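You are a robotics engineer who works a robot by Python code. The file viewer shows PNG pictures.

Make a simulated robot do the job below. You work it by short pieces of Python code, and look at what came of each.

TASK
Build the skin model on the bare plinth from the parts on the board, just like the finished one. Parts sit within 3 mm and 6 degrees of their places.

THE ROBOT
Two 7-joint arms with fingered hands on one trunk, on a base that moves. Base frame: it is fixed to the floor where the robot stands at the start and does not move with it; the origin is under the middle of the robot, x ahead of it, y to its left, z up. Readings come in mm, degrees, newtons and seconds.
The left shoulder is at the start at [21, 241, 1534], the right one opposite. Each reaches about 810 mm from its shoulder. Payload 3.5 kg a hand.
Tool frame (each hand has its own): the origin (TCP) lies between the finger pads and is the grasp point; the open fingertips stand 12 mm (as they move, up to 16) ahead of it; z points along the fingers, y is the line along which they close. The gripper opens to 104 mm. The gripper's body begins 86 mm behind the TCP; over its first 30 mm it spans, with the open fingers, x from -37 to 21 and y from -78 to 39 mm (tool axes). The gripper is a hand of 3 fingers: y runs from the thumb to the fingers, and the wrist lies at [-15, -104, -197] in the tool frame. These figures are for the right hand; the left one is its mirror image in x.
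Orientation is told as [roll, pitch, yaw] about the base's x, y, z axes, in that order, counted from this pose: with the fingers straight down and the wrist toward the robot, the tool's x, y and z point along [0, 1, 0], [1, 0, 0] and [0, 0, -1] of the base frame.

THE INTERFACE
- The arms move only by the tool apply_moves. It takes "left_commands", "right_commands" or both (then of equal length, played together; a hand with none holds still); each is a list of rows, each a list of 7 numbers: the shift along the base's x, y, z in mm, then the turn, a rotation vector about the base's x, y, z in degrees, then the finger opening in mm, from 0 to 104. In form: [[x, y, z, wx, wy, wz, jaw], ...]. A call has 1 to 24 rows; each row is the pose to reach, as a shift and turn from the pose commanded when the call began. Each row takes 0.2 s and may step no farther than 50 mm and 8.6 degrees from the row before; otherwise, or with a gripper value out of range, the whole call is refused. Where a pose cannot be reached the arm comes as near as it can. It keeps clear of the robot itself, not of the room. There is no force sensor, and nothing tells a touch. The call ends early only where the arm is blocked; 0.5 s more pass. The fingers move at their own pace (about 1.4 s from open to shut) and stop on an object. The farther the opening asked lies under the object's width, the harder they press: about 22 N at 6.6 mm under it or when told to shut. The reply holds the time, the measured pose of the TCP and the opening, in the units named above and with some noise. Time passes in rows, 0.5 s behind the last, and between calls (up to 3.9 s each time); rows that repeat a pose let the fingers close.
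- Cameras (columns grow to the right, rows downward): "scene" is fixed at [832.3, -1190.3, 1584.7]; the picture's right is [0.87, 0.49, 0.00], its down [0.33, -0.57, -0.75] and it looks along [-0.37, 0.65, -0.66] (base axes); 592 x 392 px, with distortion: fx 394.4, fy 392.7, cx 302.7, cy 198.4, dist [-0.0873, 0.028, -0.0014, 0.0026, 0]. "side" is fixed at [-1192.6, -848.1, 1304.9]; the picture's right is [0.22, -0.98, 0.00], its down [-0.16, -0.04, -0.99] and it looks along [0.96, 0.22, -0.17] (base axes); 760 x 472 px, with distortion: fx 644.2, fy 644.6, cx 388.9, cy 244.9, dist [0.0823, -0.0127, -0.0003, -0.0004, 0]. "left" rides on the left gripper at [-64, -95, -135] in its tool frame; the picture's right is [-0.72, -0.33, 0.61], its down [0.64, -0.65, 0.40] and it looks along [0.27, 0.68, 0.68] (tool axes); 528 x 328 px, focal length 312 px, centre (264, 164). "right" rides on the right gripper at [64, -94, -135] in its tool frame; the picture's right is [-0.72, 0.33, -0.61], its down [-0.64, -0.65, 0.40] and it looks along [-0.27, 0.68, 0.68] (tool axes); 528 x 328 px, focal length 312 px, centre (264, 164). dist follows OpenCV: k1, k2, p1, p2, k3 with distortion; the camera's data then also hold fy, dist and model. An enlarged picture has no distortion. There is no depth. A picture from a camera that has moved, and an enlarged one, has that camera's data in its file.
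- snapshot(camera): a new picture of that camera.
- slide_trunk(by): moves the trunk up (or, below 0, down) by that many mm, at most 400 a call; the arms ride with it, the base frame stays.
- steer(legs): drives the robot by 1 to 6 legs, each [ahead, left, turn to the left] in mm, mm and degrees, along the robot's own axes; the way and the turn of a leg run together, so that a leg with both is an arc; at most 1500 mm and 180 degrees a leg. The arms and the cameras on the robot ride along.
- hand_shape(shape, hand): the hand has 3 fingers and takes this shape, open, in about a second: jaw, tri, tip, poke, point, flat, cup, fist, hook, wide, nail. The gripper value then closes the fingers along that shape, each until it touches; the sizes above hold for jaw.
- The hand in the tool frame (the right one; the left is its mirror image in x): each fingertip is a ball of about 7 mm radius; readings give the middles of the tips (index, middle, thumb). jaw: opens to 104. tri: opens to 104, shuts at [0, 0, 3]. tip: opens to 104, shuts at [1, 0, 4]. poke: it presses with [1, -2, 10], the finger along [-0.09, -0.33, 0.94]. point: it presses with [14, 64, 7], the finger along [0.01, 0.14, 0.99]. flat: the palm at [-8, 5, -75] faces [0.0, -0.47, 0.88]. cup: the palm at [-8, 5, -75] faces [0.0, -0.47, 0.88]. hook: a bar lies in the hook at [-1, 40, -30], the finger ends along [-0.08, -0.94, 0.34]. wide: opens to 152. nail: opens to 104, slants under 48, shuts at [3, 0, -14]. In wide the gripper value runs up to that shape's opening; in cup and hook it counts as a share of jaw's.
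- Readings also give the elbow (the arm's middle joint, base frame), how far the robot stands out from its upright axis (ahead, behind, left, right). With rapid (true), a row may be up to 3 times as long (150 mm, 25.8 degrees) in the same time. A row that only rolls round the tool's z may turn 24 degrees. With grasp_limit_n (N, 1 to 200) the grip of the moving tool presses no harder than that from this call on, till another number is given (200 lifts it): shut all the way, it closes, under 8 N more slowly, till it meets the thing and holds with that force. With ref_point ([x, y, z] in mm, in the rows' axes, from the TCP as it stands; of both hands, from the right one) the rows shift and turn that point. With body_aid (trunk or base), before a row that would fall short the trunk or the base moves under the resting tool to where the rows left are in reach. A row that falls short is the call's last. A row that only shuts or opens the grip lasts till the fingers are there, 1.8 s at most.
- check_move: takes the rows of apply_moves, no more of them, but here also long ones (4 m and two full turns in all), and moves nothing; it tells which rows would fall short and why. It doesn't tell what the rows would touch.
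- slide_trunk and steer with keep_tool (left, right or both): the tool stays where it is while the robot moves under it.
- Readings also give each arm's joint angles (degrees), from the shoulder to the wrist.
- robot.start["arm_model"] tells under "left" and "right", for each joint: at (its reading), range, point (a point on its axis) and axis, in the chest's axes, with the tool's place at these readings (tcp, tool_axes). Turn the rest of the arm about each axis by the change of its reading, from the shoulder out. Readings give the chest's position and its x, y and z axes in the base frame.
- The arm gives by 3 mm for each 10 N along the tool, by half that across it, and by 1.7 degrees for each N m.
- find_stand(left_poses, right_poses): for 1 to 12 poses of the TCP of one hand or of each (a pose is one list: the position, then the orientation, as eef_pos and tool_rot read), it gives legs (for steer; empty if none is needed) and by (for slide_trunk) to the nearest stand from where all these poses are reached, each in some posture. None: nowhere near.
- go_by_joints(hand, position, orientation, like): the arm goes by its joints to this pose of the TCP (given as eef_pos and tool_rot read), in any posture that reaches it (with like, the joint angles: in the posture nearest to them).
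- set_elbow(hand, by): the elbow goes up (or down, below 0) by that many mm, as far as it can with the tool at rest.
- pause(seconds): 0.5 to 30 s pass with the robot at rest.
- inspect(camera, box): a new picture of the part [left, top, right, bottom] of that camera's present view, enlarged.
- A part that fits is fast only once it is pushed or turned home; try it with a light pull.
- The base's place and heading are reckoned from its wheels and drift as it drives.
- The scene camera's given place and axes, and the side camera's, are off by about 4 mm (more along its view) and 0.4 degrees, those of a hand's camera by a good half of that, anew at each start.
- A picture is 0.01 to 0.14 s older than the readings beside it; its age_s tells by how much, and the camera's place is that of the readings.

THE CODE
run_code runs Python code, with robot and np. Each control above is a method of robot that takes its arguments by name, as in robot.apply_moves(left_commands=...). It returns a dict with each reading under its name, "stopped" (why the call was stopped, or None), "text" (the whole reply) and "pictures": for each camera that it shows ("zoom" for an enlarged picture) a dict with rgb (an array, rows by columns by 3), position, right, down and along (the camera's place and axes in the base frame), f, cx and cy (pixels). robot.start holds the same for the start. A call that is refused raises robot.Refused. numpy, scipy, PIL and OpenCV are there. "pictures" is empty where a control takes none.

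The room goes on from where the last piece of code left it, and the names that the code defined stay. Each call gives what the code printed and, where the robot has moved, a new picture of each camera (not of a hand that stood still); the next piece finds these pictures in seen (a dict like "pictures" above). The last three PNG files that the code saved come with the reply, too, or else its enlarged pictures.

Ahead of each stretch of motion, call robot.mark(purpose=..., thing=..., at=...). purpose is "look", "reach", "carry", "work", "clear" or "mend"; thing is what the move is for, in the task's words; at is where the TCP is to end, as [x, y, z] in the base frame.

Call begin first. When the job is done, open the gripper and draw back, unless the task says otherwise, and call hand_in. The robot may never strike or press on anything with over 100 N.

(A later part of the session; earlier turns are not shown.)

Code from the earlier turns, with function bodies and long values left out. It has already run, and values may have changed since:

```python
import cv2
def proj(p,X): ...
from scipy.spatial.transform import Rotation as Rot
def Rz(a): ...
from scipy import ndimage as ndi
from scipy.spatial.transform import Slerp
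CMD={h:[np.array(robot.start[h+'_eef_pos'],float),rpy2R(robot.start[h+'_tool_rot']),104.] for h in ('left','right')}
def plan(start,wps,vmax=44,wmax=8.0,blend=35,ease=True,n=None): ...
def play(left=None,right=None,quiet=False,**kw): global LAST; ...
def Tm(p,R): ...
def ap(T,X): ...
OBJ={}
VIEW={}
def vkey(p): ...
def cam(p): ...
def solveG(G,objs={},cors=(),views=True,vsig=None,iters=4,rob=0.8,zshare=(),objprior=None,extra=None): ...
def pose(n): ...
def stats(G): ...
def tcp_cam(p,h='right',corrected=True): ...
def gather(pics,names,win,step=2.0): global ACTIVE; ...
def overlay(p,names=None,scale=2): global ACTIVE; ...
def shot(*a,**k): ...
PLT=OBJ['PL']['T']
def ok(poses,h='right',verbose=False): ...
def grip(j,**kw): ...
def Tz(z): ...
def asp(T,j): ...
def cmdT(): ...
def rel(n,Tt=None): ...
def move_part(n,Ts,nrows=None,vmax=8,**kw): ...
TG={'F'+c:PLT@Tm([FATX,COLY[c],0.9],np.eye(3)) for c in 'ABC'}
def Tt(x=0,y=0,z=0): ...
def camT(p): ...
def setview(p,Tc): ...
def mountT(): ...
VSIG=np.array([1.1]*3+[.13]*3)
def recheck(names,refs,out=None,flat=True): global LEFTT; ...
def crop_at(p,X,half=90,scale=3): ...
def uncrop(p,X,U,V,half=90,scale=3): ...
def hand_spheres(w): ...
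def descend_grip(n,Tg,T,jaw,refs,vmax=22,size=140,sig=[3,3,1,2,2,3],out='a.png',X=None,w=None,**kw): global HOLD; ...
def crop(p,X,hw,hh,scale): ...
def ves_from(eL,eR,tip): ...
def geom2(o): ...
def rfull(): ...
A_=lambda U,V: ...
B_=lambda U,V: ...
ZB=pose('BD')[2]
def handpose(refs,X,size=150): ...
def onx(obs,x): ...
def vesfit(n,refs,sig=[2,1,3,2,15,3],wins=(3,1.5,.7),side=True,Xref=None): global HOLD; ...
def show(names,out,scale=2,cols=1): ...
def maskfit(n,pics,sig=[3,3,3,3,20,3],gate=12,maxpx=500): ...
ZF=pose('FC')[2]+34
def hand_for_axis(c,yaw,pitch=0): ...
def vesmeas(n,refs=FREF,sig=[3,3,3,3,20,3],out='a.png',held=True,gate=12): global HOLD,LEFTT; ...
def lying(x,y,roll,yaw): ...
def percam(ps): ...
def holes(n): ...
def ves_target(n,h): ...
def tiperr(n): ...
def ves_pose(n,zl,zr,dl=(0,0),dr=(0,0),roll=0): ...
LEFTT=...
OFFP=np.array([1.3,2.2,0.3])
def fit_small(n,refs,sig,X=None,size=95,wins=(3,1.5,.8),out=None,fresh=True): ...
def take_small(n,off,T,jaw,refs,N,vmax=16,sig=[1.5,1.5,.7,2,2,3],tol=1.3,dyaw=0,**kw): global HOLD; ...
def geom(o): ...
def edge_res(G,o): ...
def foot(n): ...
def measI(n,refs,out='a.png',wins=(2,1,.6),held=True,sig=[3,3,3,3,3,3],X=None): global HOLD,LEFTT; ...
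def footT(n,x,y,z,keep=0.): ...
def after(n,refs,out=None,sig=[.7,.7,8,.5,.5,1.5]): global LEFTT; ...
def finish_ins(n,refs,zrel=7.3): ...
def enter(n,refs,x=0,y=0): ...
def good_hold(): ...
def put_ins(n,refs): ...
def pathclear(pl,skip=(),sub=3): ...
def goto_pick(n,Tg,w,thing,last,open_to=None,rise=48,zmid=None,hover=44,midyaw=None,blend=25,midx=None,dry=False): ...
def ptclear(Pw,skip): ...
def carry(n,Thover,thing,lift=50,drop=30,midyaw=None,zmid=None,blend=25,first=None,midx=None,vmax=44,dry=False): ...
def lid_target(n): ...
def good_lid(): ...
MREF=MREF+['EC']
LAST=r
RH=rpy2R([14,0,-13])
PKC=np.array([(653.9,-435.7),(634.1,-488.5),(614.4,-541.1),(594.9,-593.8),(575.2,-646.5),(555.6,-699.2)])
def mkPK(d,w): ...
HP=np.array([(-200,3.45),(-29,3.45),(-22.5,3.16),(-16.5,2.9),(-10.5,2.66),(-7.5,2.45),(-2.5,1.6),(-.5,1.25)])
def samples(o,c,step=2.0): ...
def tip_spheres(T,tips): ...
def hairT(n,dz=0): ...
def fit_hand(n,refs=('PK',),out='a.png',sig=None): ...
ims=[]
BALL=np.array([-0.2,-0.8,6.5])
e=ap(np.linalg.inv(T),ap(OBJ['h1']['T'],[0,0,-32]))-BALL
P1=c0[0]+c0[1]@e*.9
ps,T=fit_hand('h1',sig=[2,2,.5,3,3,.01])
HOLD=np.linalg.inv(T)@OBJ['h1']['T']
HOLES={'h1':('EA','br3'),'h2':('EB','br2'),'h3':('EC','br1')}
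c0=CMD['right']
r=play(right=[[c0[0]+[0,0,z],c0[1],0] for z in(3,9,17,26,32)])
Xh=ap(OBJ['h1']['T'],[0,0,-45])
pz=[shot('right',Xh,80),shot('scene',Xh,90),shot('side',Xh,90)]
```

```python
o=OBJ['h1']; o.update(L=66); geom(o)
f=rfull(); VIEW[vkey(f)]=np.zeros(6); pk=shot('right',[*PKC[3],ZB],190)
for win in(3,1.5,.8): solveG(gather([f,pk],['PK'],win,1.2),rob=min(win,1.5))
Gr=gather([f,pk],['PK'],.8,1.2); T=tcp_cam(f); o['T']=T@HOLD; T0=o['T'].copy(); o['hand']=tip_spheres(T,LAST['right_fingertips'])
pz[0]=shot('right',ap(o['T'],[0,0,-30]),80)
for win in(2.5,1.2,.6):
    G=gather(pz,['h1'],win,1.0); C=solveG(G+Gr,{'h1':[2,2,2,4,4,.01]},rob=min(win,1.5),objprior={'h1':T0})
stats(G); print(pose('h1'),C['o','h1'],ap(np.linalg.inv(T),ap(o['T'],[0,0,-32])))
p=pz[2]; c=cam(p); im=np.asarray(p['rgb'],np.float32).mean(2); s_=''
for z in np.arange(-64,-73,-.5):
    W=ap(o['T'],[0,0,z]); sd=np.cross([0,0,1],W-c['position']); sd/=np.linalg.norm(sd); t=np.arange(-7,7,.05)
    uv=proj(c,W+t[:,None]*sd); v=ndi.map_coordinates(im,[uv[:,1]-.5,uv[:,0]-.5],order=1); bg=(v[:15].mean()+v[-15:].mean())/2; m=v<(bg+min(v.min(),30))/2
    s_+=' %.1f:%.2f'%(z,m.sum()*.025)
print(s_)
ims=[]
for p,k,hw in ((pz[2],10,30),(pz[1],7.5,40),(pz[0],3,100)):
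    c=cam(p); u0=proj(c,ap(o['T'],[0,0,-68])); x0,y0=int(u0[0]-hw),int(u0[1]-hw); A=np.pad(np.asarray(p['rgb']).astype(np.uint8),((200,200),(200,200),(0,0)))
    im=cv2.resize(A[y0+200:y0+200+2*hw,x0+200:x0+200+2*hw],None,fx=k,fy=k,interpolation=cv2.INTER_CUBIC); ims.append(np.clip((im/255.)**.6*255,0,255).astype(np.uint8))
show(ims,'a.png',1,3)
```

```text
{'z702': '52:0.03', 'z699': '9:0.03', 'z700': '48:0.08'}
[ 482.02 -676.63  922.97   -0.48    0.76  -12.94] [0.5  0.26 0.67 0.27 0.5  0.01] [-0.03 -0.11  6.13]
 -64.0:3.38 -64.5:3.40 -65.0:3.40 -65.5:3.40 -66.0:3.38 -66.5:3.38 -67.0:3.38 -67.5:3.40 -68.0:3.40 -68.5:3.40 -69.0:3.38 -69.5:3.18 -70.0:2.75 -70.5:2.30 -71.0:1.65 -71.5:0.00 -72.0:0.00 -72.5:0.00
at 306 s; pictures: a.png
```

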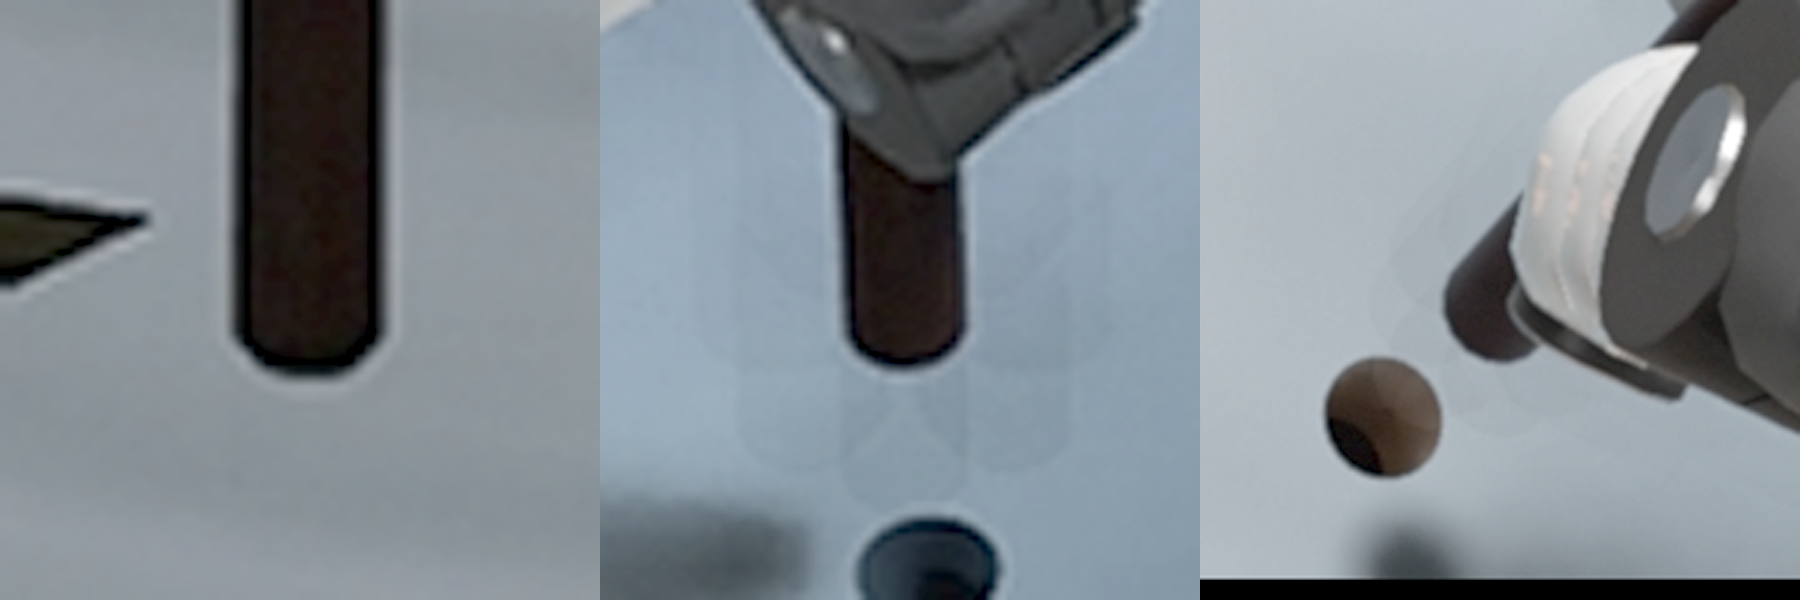

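```python
LH=70.6
_samples3=samples
def samples(o,c,step=2.0):
    if o['kind']=='hair' and o.get('foot'):
        cl=ap(np.linalg.inv(o['T']),c['position']); el=np.degrees(np.arctan2(cl[2]+LH,np.hypot(*cl[:2])))
        o2=dict(o,bottom=True,**(dict(L=LH-1.4,rb=3.45,ch=0) if el>45 else dict(L=LH,rb=2.25,ch=1.4)))
        return _samples3(o2,c,step)
    return _samples3(o,c,step)
# height of the hairs on the finished model
for k,(m,e_) in enumerate((('Mh1','MEA'),('Mh2','MEB'),('Mh3','MEC'))):
    P=ap(OBJ[e_]['T'],[-9.55,OBJ[e_]['hy'],16]); p=shot('scene',P+[0,0,25],90); c=cam(p); im=np.asarray(p['rgb'],np.float32).mean(2); zs=np.arange(38,52,.25); wd=[]
    for z in zs:
        W=P+[0,0,z]; sd=np.cross([0,0,1],W-c['position']); sd/=np.linalg.norm(sd); t=np.arange(-7,7,.1); uv=proj(c,W+t[:,None]*sd); v=ndi.map_coordinates(im,[uv[:,1]-.5,uv[:,0]-.5],order=1); wd.append((v<(np.median(v[:15])+30)/2).sum()*.05)
    print(m,'tip above lid',zs[np.array(wd)>.4].max())
o.update(L=LH,foot=True); geom(o); HOLD=np.linalg.inv(T)@o['T']
def carry_hair(n,thing,first=None,lift=40,drop=14,midx=600,hov=7,off=(.3,-.6)):
    Th=Tt(off[0],off[1],LH+hov-45)@TG[n]; H=Tt(*(-OFFP))@Th@np.linalg.inv(HOLD); c0=CMD['right']
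    pm=(c0[0]+H[:3,3])/2; pm[2]=H[2,3]+drop+2; pm[0]=max(pm[0],midx); Rm=Slerp([0,1],Rot.from_matrix([c0[1],H[:3,:3]]))(.5).as_matrix()
    pre_=[[c0[0]+[0,0,z],c0[1],0] for z in first or []]; st=pre_[-1] if pre_ else c0
    pl=pre_+plan(st,[[c0[0]+[0,0,lift],c0[1],0],[pm,Rm,0],asp(Tz(drop)@H,0),asp(H,0)],blend=25,vmax=42)
    pts=np.array([[x,y,-LH] for x,y in((3.5,0),(-3.5,0),(0,3.5),(0,-3.5))])
    Pw=np.vstack([ap(Tm(a[0]+(b[0]-a[0])*t,a[1])@HOLD,pts) for a,b in zip(pl[len(pre_):],pl[len(pre_)+1:]) for t in np.linspace(0,1,12)])
    pc=ptclear(Pw,(n,)); hc=pathclear([[p[0],p[1],8] for p in pl],skip=(n,'BD')); print('part clearance',pc,'hand',hc)
    if not ok(pl+[asp(Tz(-35)@H,0)]): raise RuntimeError('reach')
    if min([99]+list(pc.values())+list(hc.values()))<3.5: raise RuntimeError('clearance')
    robot.mark(purpose='carry',thing=thing,at=(TG[n]@np.linalg.inv(HOLD))[:3,3].tolist())
    r=play(right=pl); OBJ[n]['T']=Th; print(r['right_fingertips']); return r
def hfoot(n): return ap(np.linalg.inv(TG[n]),ap(OBJ[n]['T'],[0,0,-LH]))+[0,0,45]
def htilt(n):
    a=TG[n][:3,:3].T@OBJ[n]['T'][:3,2]; return np.degrees(a[:2])
def measH(n,refs,out='a.png',wins=(3,1.5,1,.6),sig=[2,2,1.5,4,4,.01],held=True):
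    global HOLD,LEFTT
    o=OBJ[n]; X=ap(o['T'],[0,0,-50]); X[2]=max(X[2],ZF+70)
    ps=[shot('right',ap(o['T'],[0,0,-30]),80),shot('scene',X,110),shot('left',X,110),shot('left',PLT[:3,3]+[0,0,60],300),rfull(),shot('right',ap(TG[n],[0,15,-60]),170)]
    setview(ps[2],LEFTT)
    for win in(2,1): solveG(gather(ps[2:4],refs,win),rob=1.5,vsig=VSIG*1.5)
    VIEW[vkey(ps[0])]=np.zeros(6)
    for win in(3,1.5,.8): solveG(gather([ps[4],ps[5]],refs,win),rob=1.5,vsig=VSIG*1.5)
    T=tcp_cam(ps[0])
    if held: o['T']=T@HOLD
    o['hand']=tip_spheres(T,LAST['right_fingertips']); T0=o['T'].copy()
    Gr=gather(ps,refs,.8,1.5)
    for win in wins:
        G=gather(ps[:3],[n],win,1.0); C=solveG(G+Gr,{n:sig},rob=min(win,1.5),objprior={n:T0},vsig=VSIG*1.5)
    stats(G); LEFTT=camT(ps[2]); T=tcp_cam(ps[0])
    H2=np.linalg.inv(T)@o['T']; print('slip: grip point',ap(H2,[0,0,-32])-ap(HOLD,[0,0,-32]),'foot',ap(H2,[0,0,-LH])-ap(HOLD,[0,0,-LH]),'tcp-cmd',T[:3,3]-CMD['right'][0]); HOLD=H2
    print('foot',hfoot(n),'lean',htilt(n),'+-',C['o',n][:5])
    if out: show([overlay(p,[n,HOLES[n][0]],1.05) for p in ps[:3]],out,1,3)
    return ps
r=carry_hair('h1','first hair',lift=30)
ps=measH('h1',MREF)
```

```text
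Mh1 tip above lid 48.25
Mh2 tip above lid 48.25
Mh3 tip above lid 48.25
part clearance {'EA': 6.7} hand {}
right pos [633.6, -89.8, 990.6] rpy [14.4, -0.9, -13.5] grip 2.1 q [22.7, 8.2, -32.4, 107.4, -16.1, -97.4, 75.2] | off [-1.13 -0.9   2.37] t 309.6
[[0.6, 7.1, 3.6], [-8.5, -3.7, -54.7], [-0.1, -9.5, 2.7]]
{'z706': '59:0.12', 'z707': '74:0.17', 'z708': '75:0.19'}
slip: grip point [ 0.62 -0.55 -0.73] foot [ 0.65 -1.03 -0.73] tcp-cmd [-0.68  2.53  1.26]
foot [-2.2  -0.38  8.8 ] lean [0.17 0.21] +- [0.15 0.11 0.09 0.12 0.15]
at 310 s; pictures: scene, right, side, a.png
```

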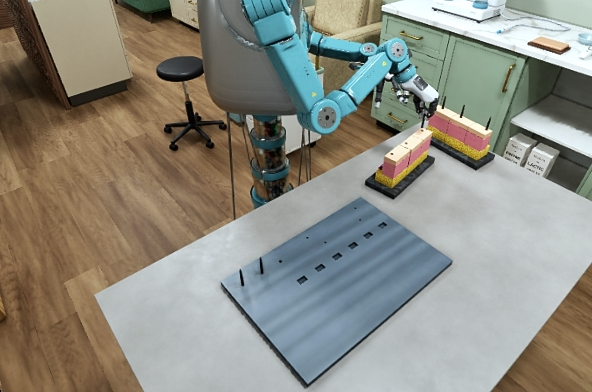

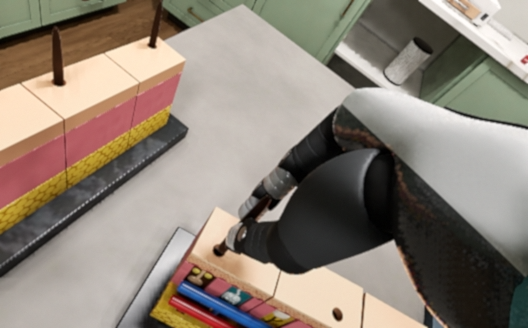

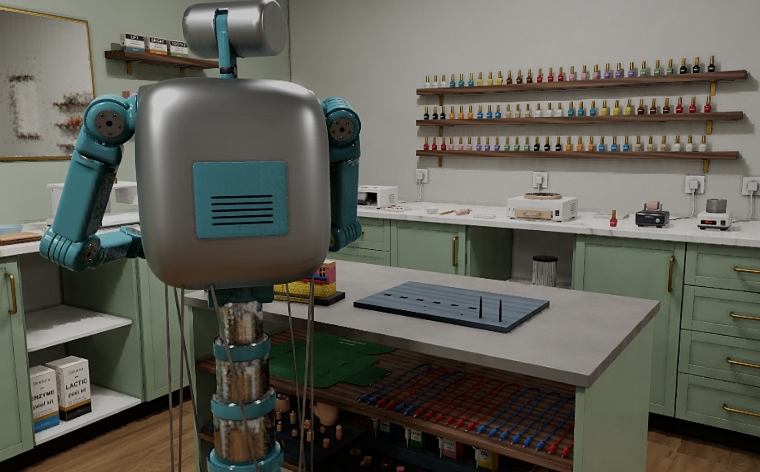

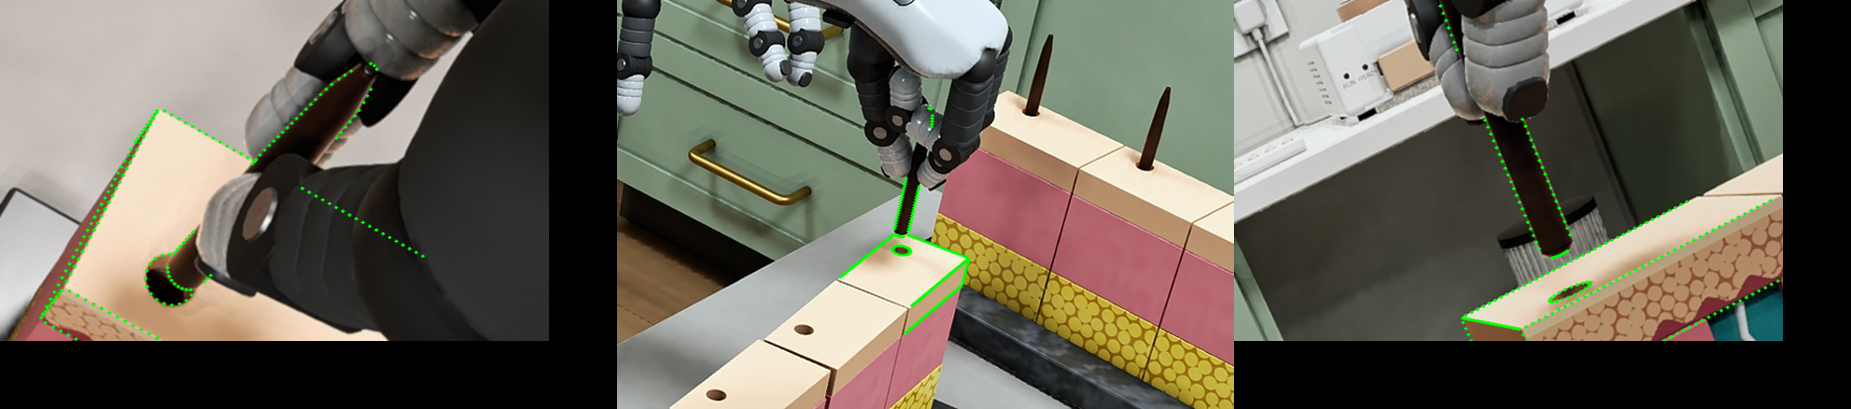

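```python
def hairPose(n,x,y,z,keep=0.):
    a=np.radians(htilt(n))*keep; ax=TG[n][:3,:3]@np.array([a[0],a[1],np.sqrt(1-a@a)]); R=OBJ[n]['T'][:3,:3]; w=np.cross(R[:,2],ax)
    R2=Rot.from_rotvec(w).as_matrix()@R; P=ap(TG[n],[x,y,z-45]); return Tm(P+R2[:,2]*LH,R2)
def put_hair(n,refs,aim=(0,0)):
    aim=np.array(aim,float)
    for k in range(3):
        f_=hfoot(n)[:2]-aim
        if k and np.linalg.norm(f_)<1.0: break
        g=.8 if k==0 else .7
        move_part(n,[hairPose(n,*(aim+f_*(1-g)),2.5,.2)],nrows=2 if k==0 else 1,quiet=True); measH(n,refs)
    else: print('NOT LINED UP'); return
    q=aim+f_*.3
    move_part(n,[hairPose(n,*q,-3,1),hairPose(n,*q,-13,1)],vmax=4.5)
    return measH(n,refs)
ps=put_hair('h1',MREF)
```

```text
{'z711': '60:0.10', 'z712': '75:0.20', 'z713': '76:0.23'}
slip: grip point [-0.61  0.66  1.37] foot [-0.57  0.11  1.37] tcp-cmd [ 0.65  2.53 -0.21]
foot [ 0.93  0.04 -0.43] lean [ 0.95 -0.06] +- [0.18 0.11 0.1  0.12 0.18]
right pos [635.7, -87.6, 969.0] rpy [14.5, -0.9, -13.4] grip 2.1 q [24.1, 12.3, -37.1, 104.4, -12.6, -94.6, 81.5] | off [-0.05  1.37 -0.35] t 311.5
{'z716': '48:0.06', 'z717': '47:0.14', 'z718': '47:0.19'}
slip: grip point [ 0.37 -0.3  -1.1 ] foot [-0.6   0.64 -1.33] tcp-cmd [ 0.91  3.52 -0.66]
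foot [  0.95   0.21 -12.29] lean [-0.47  1.3 ] +- [0.17 0.11 0.19 0.16 0.22]
at 312 s; pictures: scene, right, side, a.png
```

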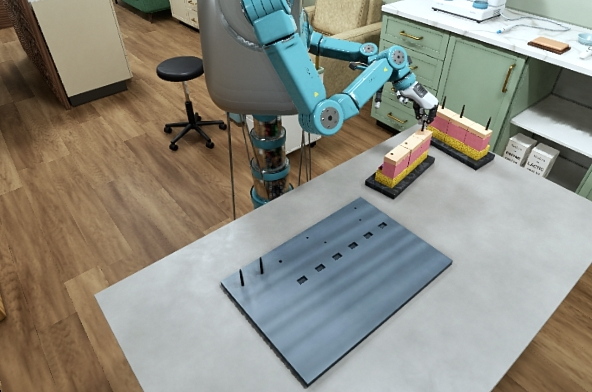

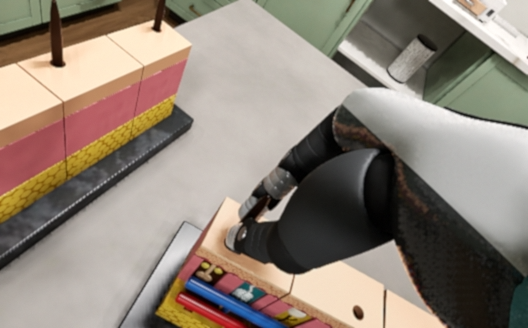

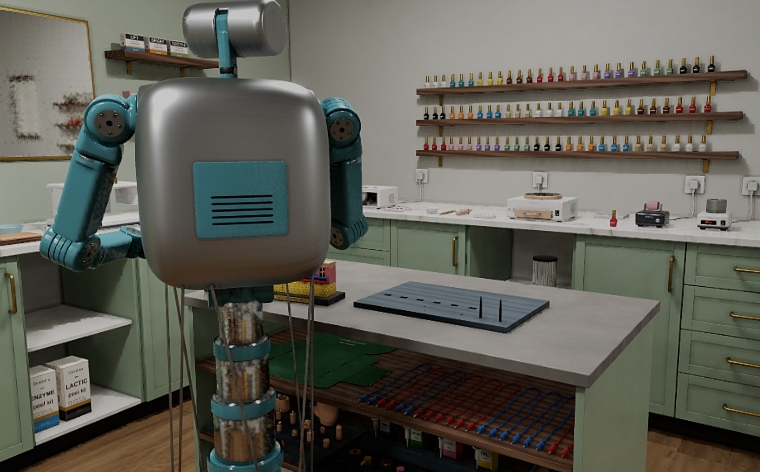

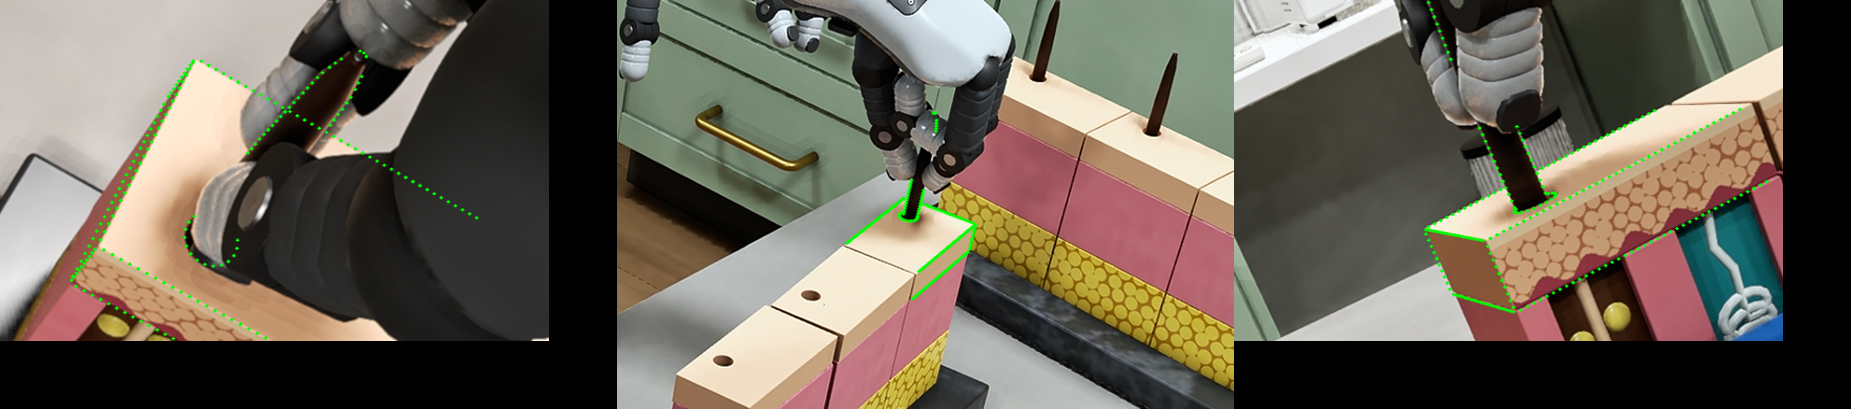

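```python
move_part('h1',[hairPose('h1',.3,.1,-21.8,.4)],vmax=4.5)
ps=measH('h1',MREF,sig=[1,1,1,2,2,.01])
```

```text
right pos [635.8, -88.1, 959.6] rpy [15.2, -0.5, -13.4] grip 2.1 q [22.8, 12.6, -36.8, 103.8, -12.6, -92.3, 82.3] | off [ 0.63  1.48 -0.18] t 312.8
{'z721': '41:0.07', 'z722': '31:0.21', 'z723': '33:0.21'}
slip: grip point [-1.01  1.45  2.7 ] foot [-0.54  2.4   2.83] tcp-cmd [0.31 3.22 1.3 ]
foot [  0.64  -0.06 -22.78] lean [ 0.33 -0.27] +- [0.16 0.1  0.18 0.19 0.26]
at 313 s; pictures: scene, right, side, a.png
```

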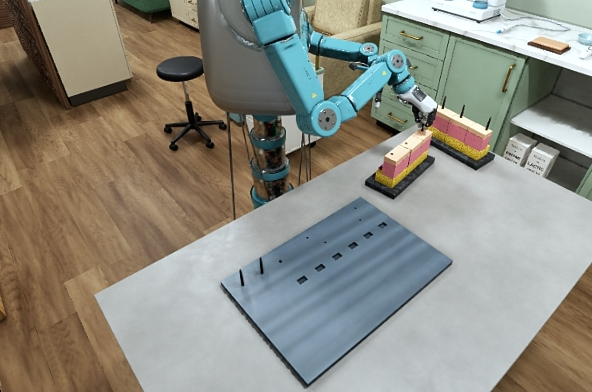

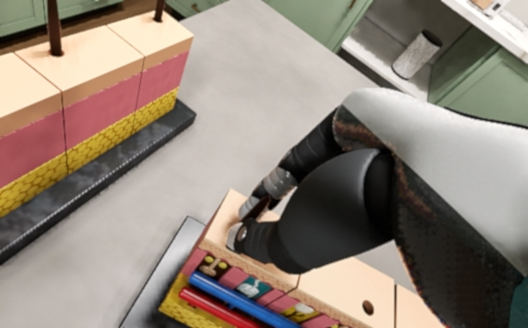

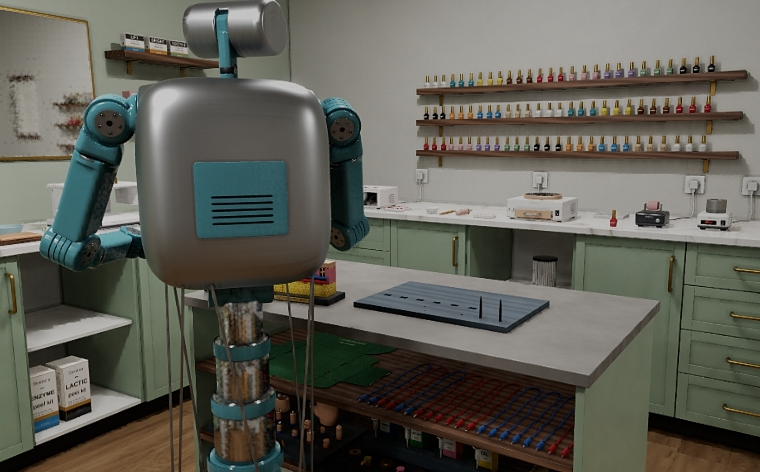

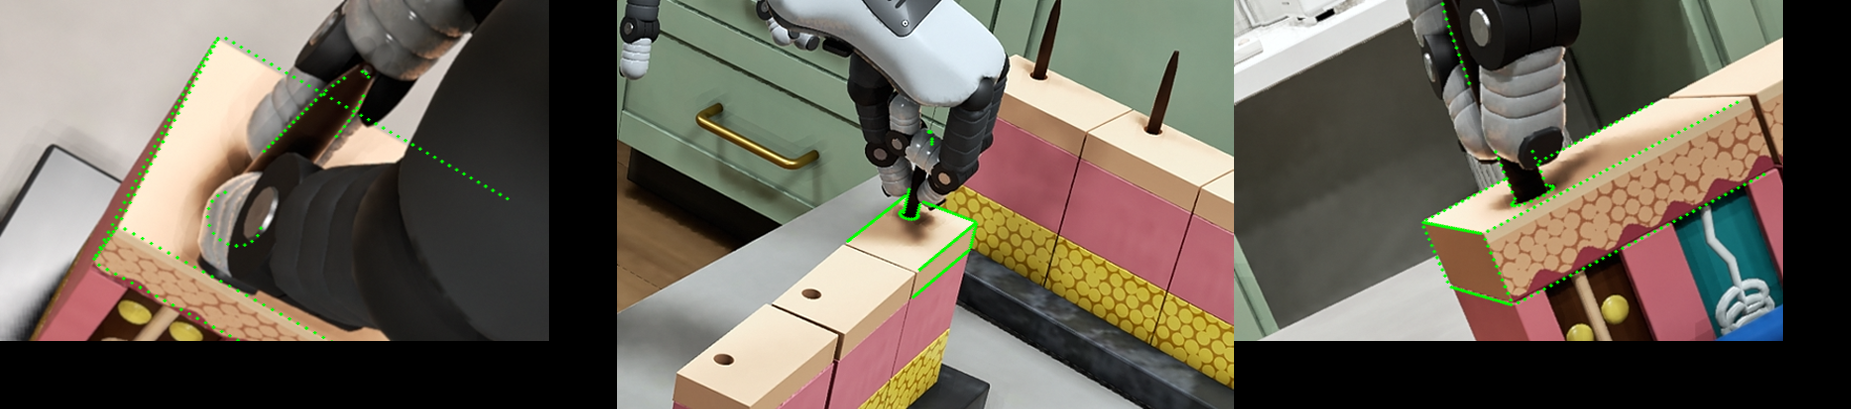

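```python
def goto_hair(n,thing,last,lastn,off=(0,1.2,-.2),midx=585):
    c0=CMD['right']; Tc=Tt(*(-np.array(off)))@hairT(n); o_=24
    pm=(c0[0]+Tc[:3,3])/2; pm[2]=c0[0][2]+36; pm[0]=max(pm[0],midx)
    p1=plan([c0[0],c0[1],o_],[[c0[0]+[0,0,72],c0[1],o_],[pm,RH,o_],asp(Tz(85)@Tc,o_),asp(Tz(48)@Tc,o_)],blend=22,vmax=42)
    pl=p1+plan(p1[-1],[asp(Tc,22)],vmax=15)
    # the fingers against the hairs, along the way
    dm={}
    for a,b in zip([[c0[0],c0[1],o_]]+pl,pl):
        for t in(.33,.66,1):
            S=tip_spheres(Tm(a[0]+(b[0]-a[0])*t+[.5,1.8,0],b[1]),[[0,16,3.5],[-9,-4,-50],[0,-19,2.5]])
            for h in('h1','h2','h3'):
                Pl=ap(np.linalg.inv(OBJ[h]['T']),S[:,:3]); z=np.clip(Pl[:,2],-60,-1); d=np.sqrt(Pl[:,0]**2+Pl[:,1]**2+(Pl[:,2]-z)**2)-np.interp(z,*HP.T)-S[:,3]; dm[h]=min(dm.get(h,99),round(d.min(),1))
    print('clear of hairs',dm,pathclear(pl[2:],skip=('h1','h2','h3')))
    if not ok(pl) or min(dm.values())<1.5: raise RuntimeError('path')
    robot.mark(purpose='clear',thing=last,at=(c0[0]+[0,0,60]).tolist()); grip(o_,quiet=True)
    k=3; play(right=pl[:k],quiet=True) if False else None
    robot.mark(purpose='reach',thing=thing,at=hairT(n)[:3,3].tolist())
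    r=play(right=pl); print(r['right_fingertips']); return r
def afterH(n,refs,out='b.png'):
    global LEFTT
    o=OBJ[n]; o['hand']=None; o['T']=Tz(3)@TG[n]; T0=o['T'].copy(); X=ap(o['T'],[0,0,-30])
    ps=[shot('scene',X,120),shot('left',X,130),shot('left',PLT[:3,3]+[0,0,60],300)]
    setview(ps[1],LEFTT)
    for win in(2,1): solveG(gather(ps,refs,win),rob=1.5,vsig=VSIG*1.5)
    Gr=gather(ps,refs,.8,1.5)
    for win in(3,2,1,.6):
        G=gather(ps[:2],[n],win,1.0); C=solveG(G+Gr,{n:[2,2,4,3,3,.01]},rob=min(win,1.5),objprior={n:T0},vsig=VSIG*1.5)
    LEFTT=camT(ps[1]); stats(G); print('placed',n,'foot',hfoot(n),'lean',htilt(n),'tip above lid',rel(n)[2]+45)
    if out: show([overlay(p,[n],1.2) for p in ps[:2]],out,1,2)
OBJ['h1']['T']=Tz(3)@TG['h1']
r=goto_hair('h2','second hair','first hair','h1')
afterH('h1',MREF)
ps,T=fit_hand('h2')
```

```text
clear of hairs {'h1': np.float64(6.2), 'h2': np.float64(3.7), 'h3': np.float64(28.5)} {}
right pos [463.1, -731.8, 865.7] rpy [14.0, 0.1, -13.0] grip 20.6 q [-46.6, 12.8, 65.2, 84.4, 84.8, -50.5, -37.3] | off [ 0.47 -0.44  0.34] t 320.5
[[-0.1, 18.4, 4.2], [-8.0, -3.9, -48.3], [-0.1, -19.4, 3.6]]
{'z726': '91:0.07', 'z727': '91:0.20'}
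placed h1 foot [  0.57   0.13 -24.42] lean [-0.32  0.28] tip above lid 46.17318961074079
{'z729': '93:0.03', 'z731': '28:0.13', 'rfull': '174:0.41', 'z730': '174:0.14'}
view [-0.52  1.45 -1.06 -0.01  0.06  0.06] tcp-cmd [-1.06  1.1   0.41] hair in tool [-0.02  0.22  7.17] hair [ 462.16 -728.63  890.8     0.      0.    -13.  ]
at 320 s; pictures: scene, right, side, b.png, a.png
```

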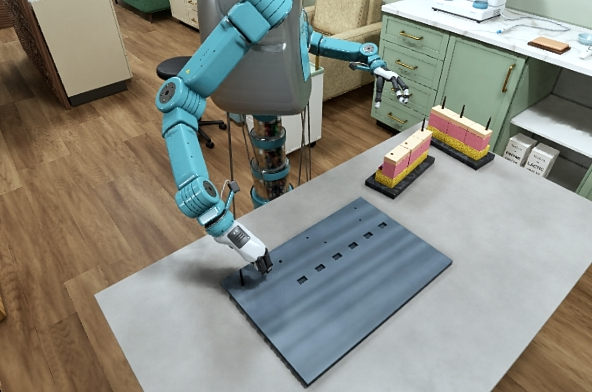

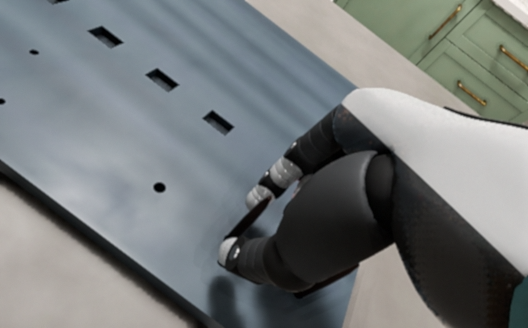

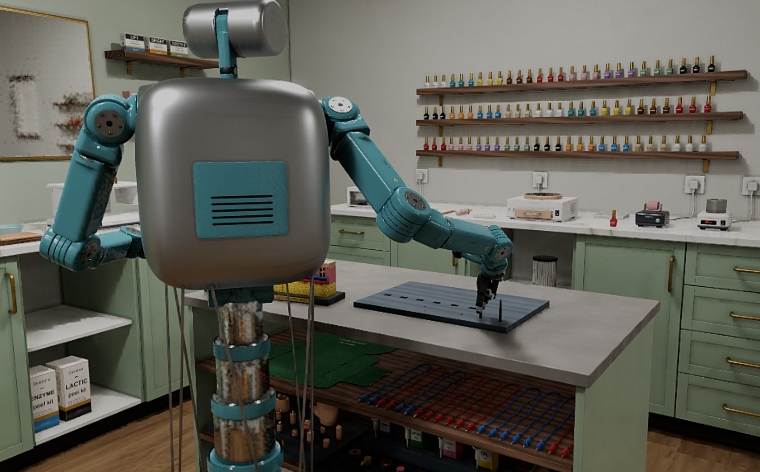

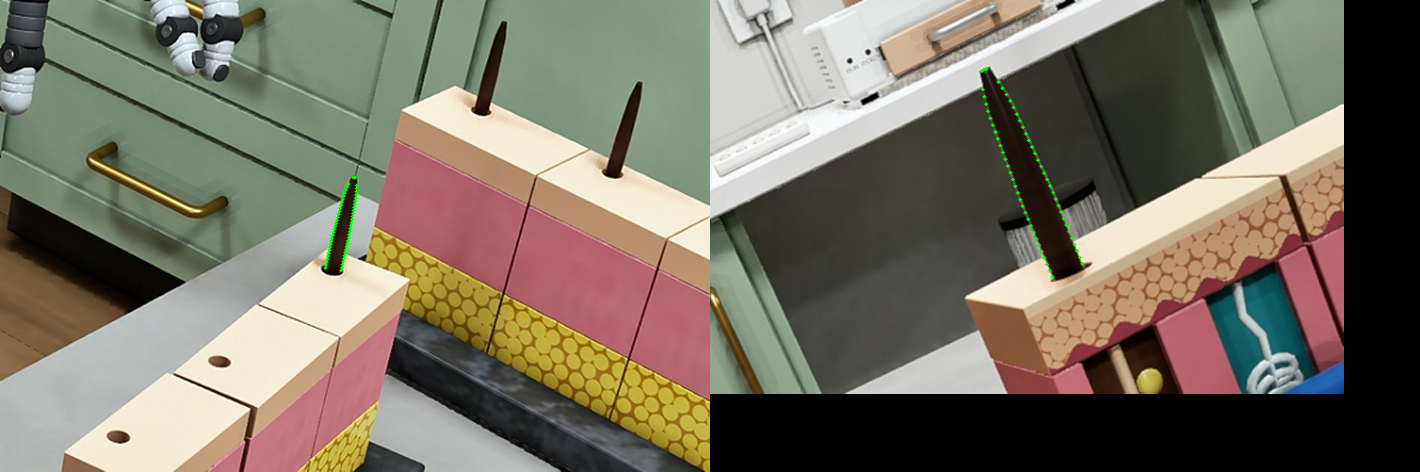

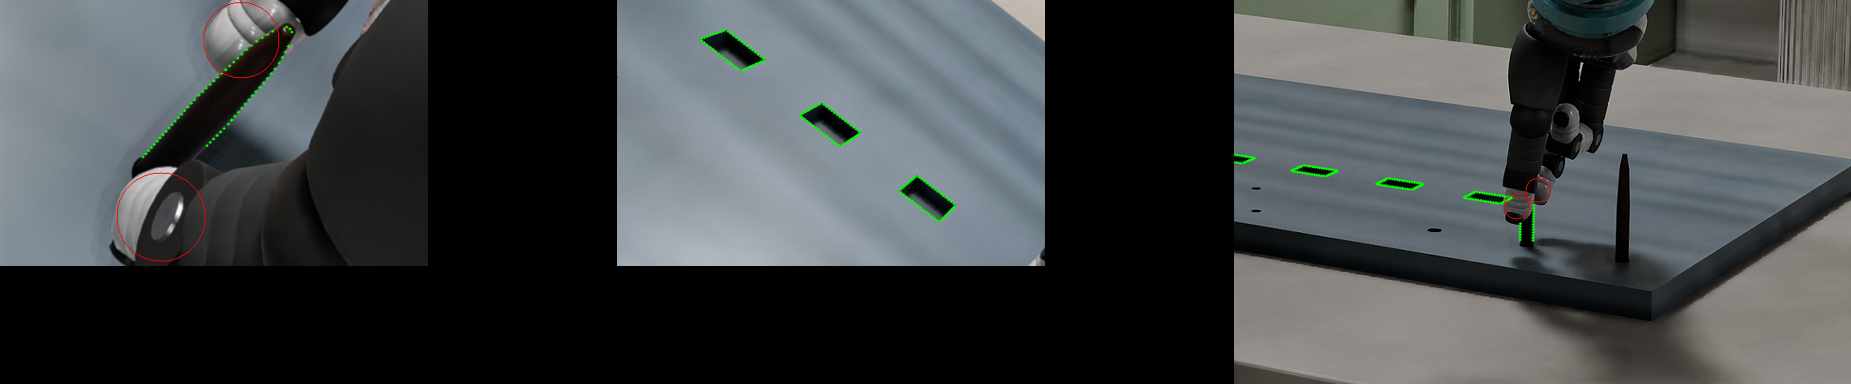

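```python
def pinch_hair(n,T):
    global HOLD
    e=ap(np.linalg.inv(T),ap(OBJ[n]['T'],[0,0,-32]))-np.array([-.2,-.2,6.5]); c0=CMD['right']; print('off',e)
    pl=[]; P1=c0[0]
    if abs(e[0])>.9 or np.linalg.norm(e)>1.6: P1=c0[0]+c0[1]@e*.85; pl=[[P1,c0[1],18]]
    r=play(right=pl+[[P1,c0[1],0]],grasp_limit_n=4); print(r['right_fingertips'])
    ps,T=fit_hand(n,sig=[1.5,1.5,.3,2,2,.01]); HOLD=np.linalg.inv(T)@OBJ[n]['T']
    OBJ[n].update(L=LH,foot=True); geom(OBJ[n]); g=ap(HOLD,[0,0,-32])
    return abs(g[0])<1.6 and abs(g[1])<2.5 and np.abs(pose(n)[3:5]).max()<4 and r['right_grip_width']<9
if pinch_hair('h2',T):
    r=carry_hair('h2','second hair',first=[3,9,18],lift=66,off=(1,-.5))
    ps=measH('h2',MREF,out='b.png')
```

```text
off [0.18 0.42 0.67]
right pos [463.2, -731.9, 865.8] rpy [13.9, 0.1, -13.0] grip 2.2 q [-46.6, 12.8, 65.2, 84.4, 84.8, -50.5, -37.2] | off [ 0.57 -0.54  0.44] t 321.8
[[1.1, 7.0, 3.9], [-8.4, -4.9, -50.8], [0.4, -9.3, 3.4]]
{'z733': '39:0.03', 'z735': '32:0.06', 'rfull': '174:0.38', 'z734': '174:0.12'}
view [-0.64  1.94 -1.62  0.05  0.12  0.04] tcp-cmd [-1.5   0.85  0.79] hair in tool [-0.48 -0.35  7.33] hair [ 461.46 -729.44  890.92    0.32    0.75  -13.  ]
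part clearance {'EB': 6.7} hand {}
right pos [615.1, -183.7, 990.3] rpy [13.7, -0.7, -13.0] grip 2.2 q [6.3, 10.7, -17.9, 125.2, -16.3, -96.2, 62.0] | off [-0.82  0.43  0.66] t 326.5
[[0.8, 8.2, 4.2], [-8.2, -3.0, -54.6], [1.1, -10.1, 2.1]]
{'z737': '53:0.07', 'z738': '76:0.14', 'z739': '86:0.12'}
slip: grip point [ 1.04  0.12 -0.89] foot [ 0.78 -0.9  -0.98] tcp-cmd [-0.06  2.2   1.84]
foot [-0.89 -0.02  9.66] lean [1.18 0.38] +- [0.13 0.13 0.09 0.12 0.12]
at 326 s; pictures: scene, right, side, a.png, b.png
```

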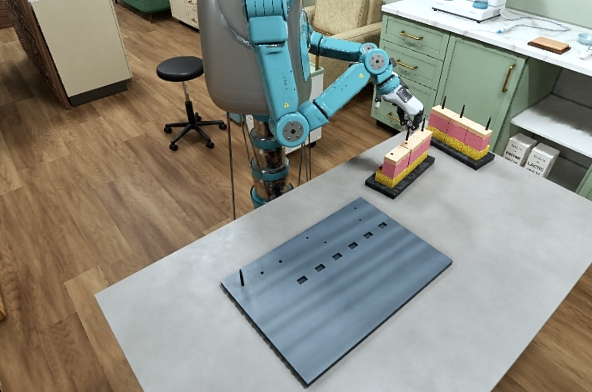

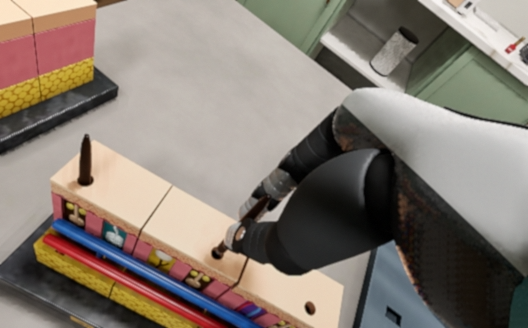

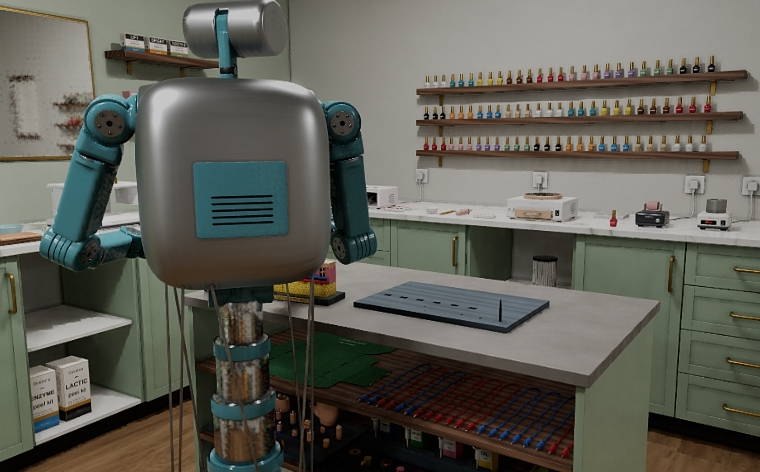

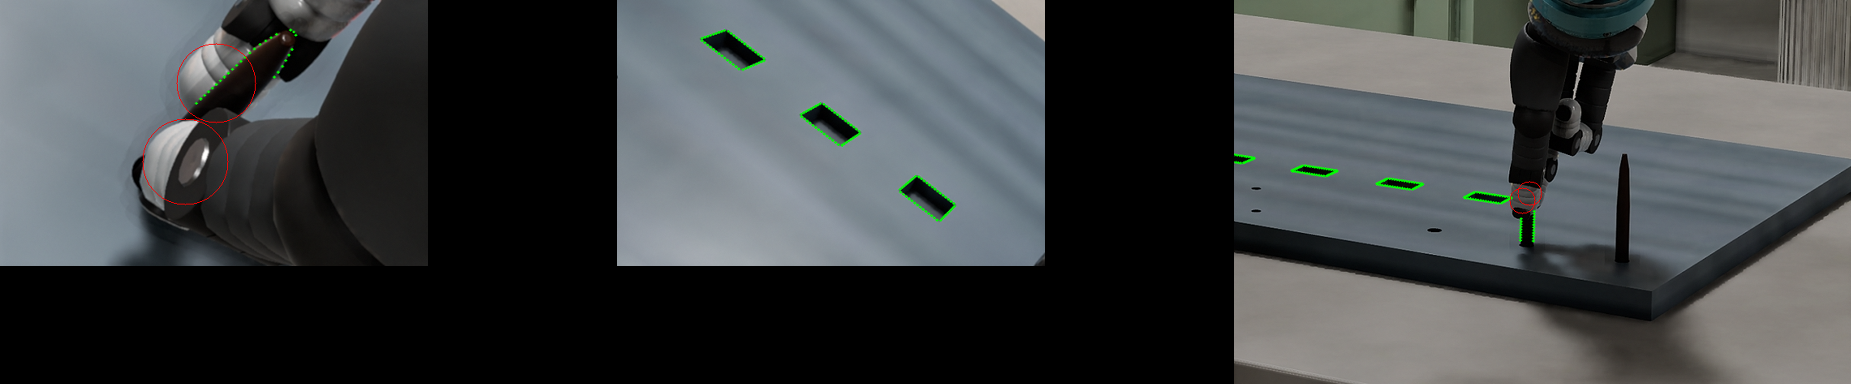

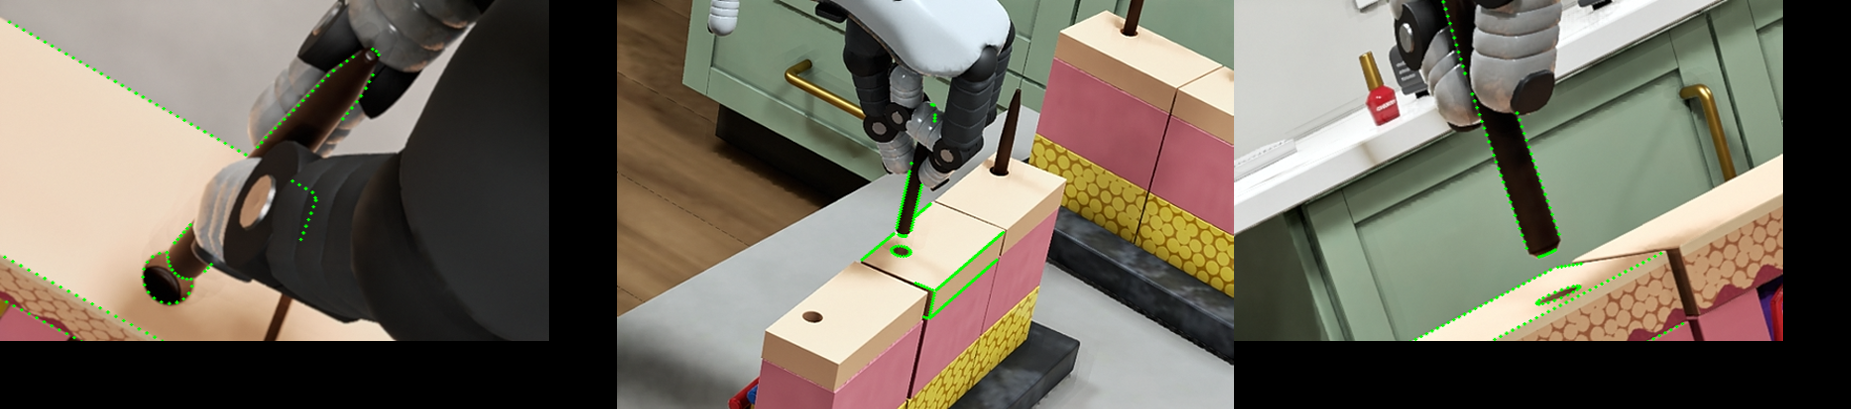

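```python
ps=put_hair('h2',MREF,aim=(-.2,.1))
if ps is not None and hfoot('h2')[2]<-10.8 and np.abs(htilt('h2')).max()<2.5:
    move_part('h2',[hairPose('h2',0,.1,-23.2,.4)],vmax=4.5); ps=measH('h2',MREF,sig=[1,1,.5,2,2,.01])
```

```text
{'z742': '57:0.16', 'z743': '63:0.24', 'z744': '23:0.25'}
slip: grip point [-0.41  1.65 -1.09] foot [-1.31  3.86 -1.3 ] tcp-cmd [-0.87  1.3   8.54]
foot [ 0.93 -3.53 10.16] lean [-0.41  2.72] +- [0.15 0.18 0.17 0.23 0.15]
{'z747': '41:0.08', 'z748': '59:0.13', 'z749': '84:0.15'}
slip: grip point [-0.07 -1.52  1.62] foot [ 0.64 -4.13  1.76] tcp-cmd [-0.36  0.77  1.49]
foot [-1.25  0.81 -6.1 ] lean [ 1.   -1.54] +- [0.25 0.21 0.35 0.27 0.3 ]
{'z752': '47:0.11', 'z753': '74:0.13', 'z754': '88:0.12'}
slip: grip point [ 0.24 -0.32 -0.69] foot [ 0.51 -0.83 -0.65] tcp-cmd [0.04 2.7  0.78]
foot [-1.36  2.74  2.54] lean [ 0.9  -0.93] +- [0.12 0.13 0.08 0.12 0.12]
NOT LINED UP
at 329 s; pictures: scene, right, side, a.png
```

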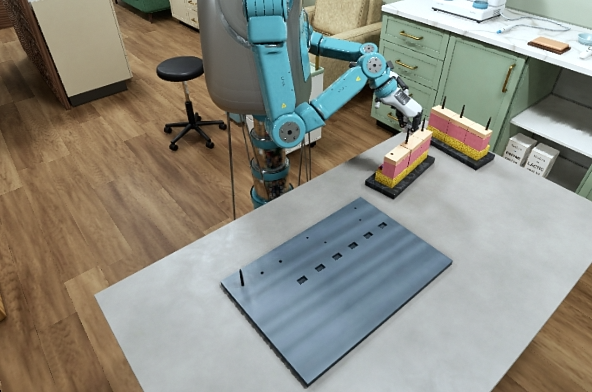

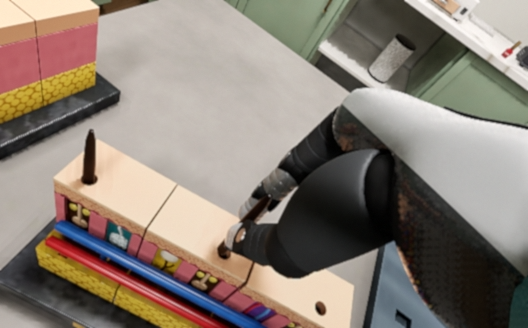

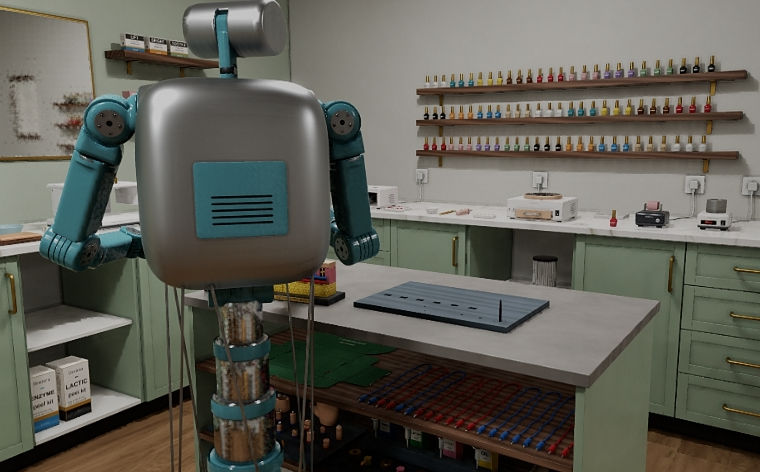

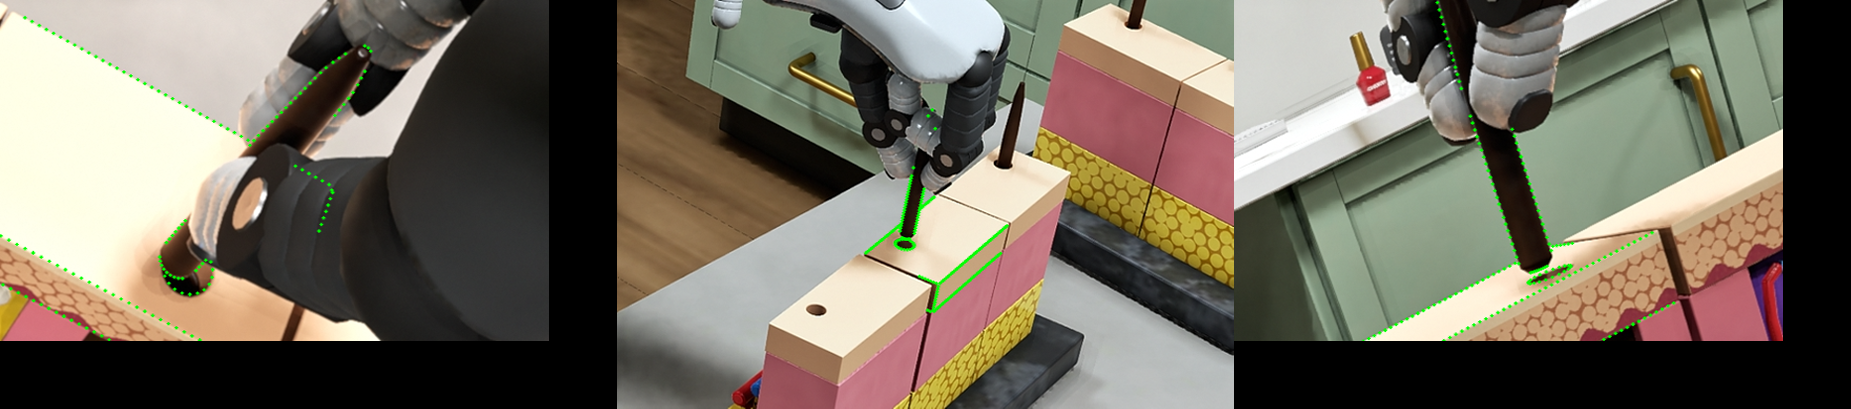

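```python
def fit_view(pics,refs):
    """hand camera: try a few starts near the reading, keep the best"""
    k=vkey(pics[0]); best=None; f=pics[0]; exp=CMD['right'][0]+[.3,2.5,.6]
    VIEW[k]=np.zeros(6); Tr=tcp_cam(f); Te=Tr.copy(); Te[:3,3]=exp
    for start in(0,1):
        VIEW[k]=np.zeros(6)
        if start: setview(f,Te@mountT())
        for win in(2,1.2,.7): G=gather(pics,refs,win); solveG(G,rob=1.0)
        r_=np.concatenate([g['r']/g['sc'] for g in G]); sc=(np.abs(r_)<.25).sum()-30*max(0,np.linalg.norm(tcp_cam(f)[:3,3]-exp)-2.5)
        if best is None or sc>best[0]: best=(sc,VIEW[k].copy())
    VIEW[k]=best[1]; return np.linalg.norm(tcp_cam(f)[:3,3]-exp)
def measH(n,refs,out='a.png',wins=(2.5,1.5,1,.6),sig=[2,2,1,3,3,.01],held=True):
    global HOLD,LEFTT
    o=OBJ[n]; X=ap(o['T'],[0,0,-50]); X[2]=max(X[2],ZF+70)
    ps=[shot('right',ap(o['T'],[0,0,-30]),80),shot('scene',X,110),shot('left',X,110),shot('left',PLT[:3,3]+[0,0,60],300),rfull(),shot('right',ap(TG[n],[0,35,-60]),190)]
    setview(ps[2],LEFTT)
    for win in(2,1): solveG(gather(ps[2:4],refs,win),rob=1.5,vsig=VSIG*1.5)
    dev=fit_view([ps[4],ps[5]],refs)
    if dev>3.6: raise RuntimeError('view fit off by %.1f'%dev)
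    T=tcp_cam(ps[0])
    if held: o['T']=T@HOLD
    o['hand']=tip_spheres(T,LAST['right_fingertips']); T0=o['T'].copy()
    Gr=gather(ps,refs,.8,1.5)
    for win in wins:
        G=gather(ps[:3],[n],win,1.0); C=solveG(G+Gr,{n:sig},rob=min(win,1.5),objprior={n:T0})
    stats(G); LEFTT=camT(ps[2]); T=tcp_cam(ps[0])
    H2=np.linalg.inv(T)@o['T']; print('slip: grip point',ap(H2,[0,0,-32])-ap(HOLD,[0,0,-32]),'foot',ap(H2,[0,0,-LH])-ap(HOLD,[0,0,-LH]),'tcp-cmd',T[:3,3]-CMD['right'][0]); HOLD=H2
    print('foot',hfoot(n),'lean',htilt(n),'+-',C['o',n][:5])
    if out: show([overlay(p,[n,HOLES[n][0],'h1'],1.05) for p in ps[:3]],out,1,3)
    return ps
MREF=MREF+['h1']
recheck(['EB','EA','EC'],[m for m in MREF if m[0]!='E'],flat=False)
for n in('h2','h3'):
    e_=HOLES[n][0]; new=Tm(ap(OBJ[e_]['T'],[-9.55,OBJ[e_]['hy'],16])+[0,0,45],Rz(-13)); print(n,new[:3,3]-TG[n][:3,3]); TG[n]=new
ps=measH('h2',MREF)
```

```text
placed EB [ 0.35  0.14 -0.04 -0.24 -0.35 -0.03]
placed EA [ 0.32  0.44 -0.07 -0.15 -0.3   0.4 ]
placed EC [-0.81 -0.43  0.04 -0.22 -0.29  0.07]
{'z757': '1922:0.21', 'z758': '1374:0.17', 'z759': '1278:0.15'}
h2 [-0.19  0.09  0.02]
h3 [-0.08  0.17 -0.01]
{'z760': '59:0.10', 'z761': '74:0.14', 'z762': '87:0.13'}
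slip: grip point [ 0.09 -0.11 -0.12] foot [ 0.22 -0.07 -0.08] tcp-cmd [0.12 2.33 0.59]
foot [-1.13  2.71  2.48] lean [ 0.9  -1.34] +- [0.14 0.12 0.08 0.13 0.14]
at 329 s; pictures: a.png
```

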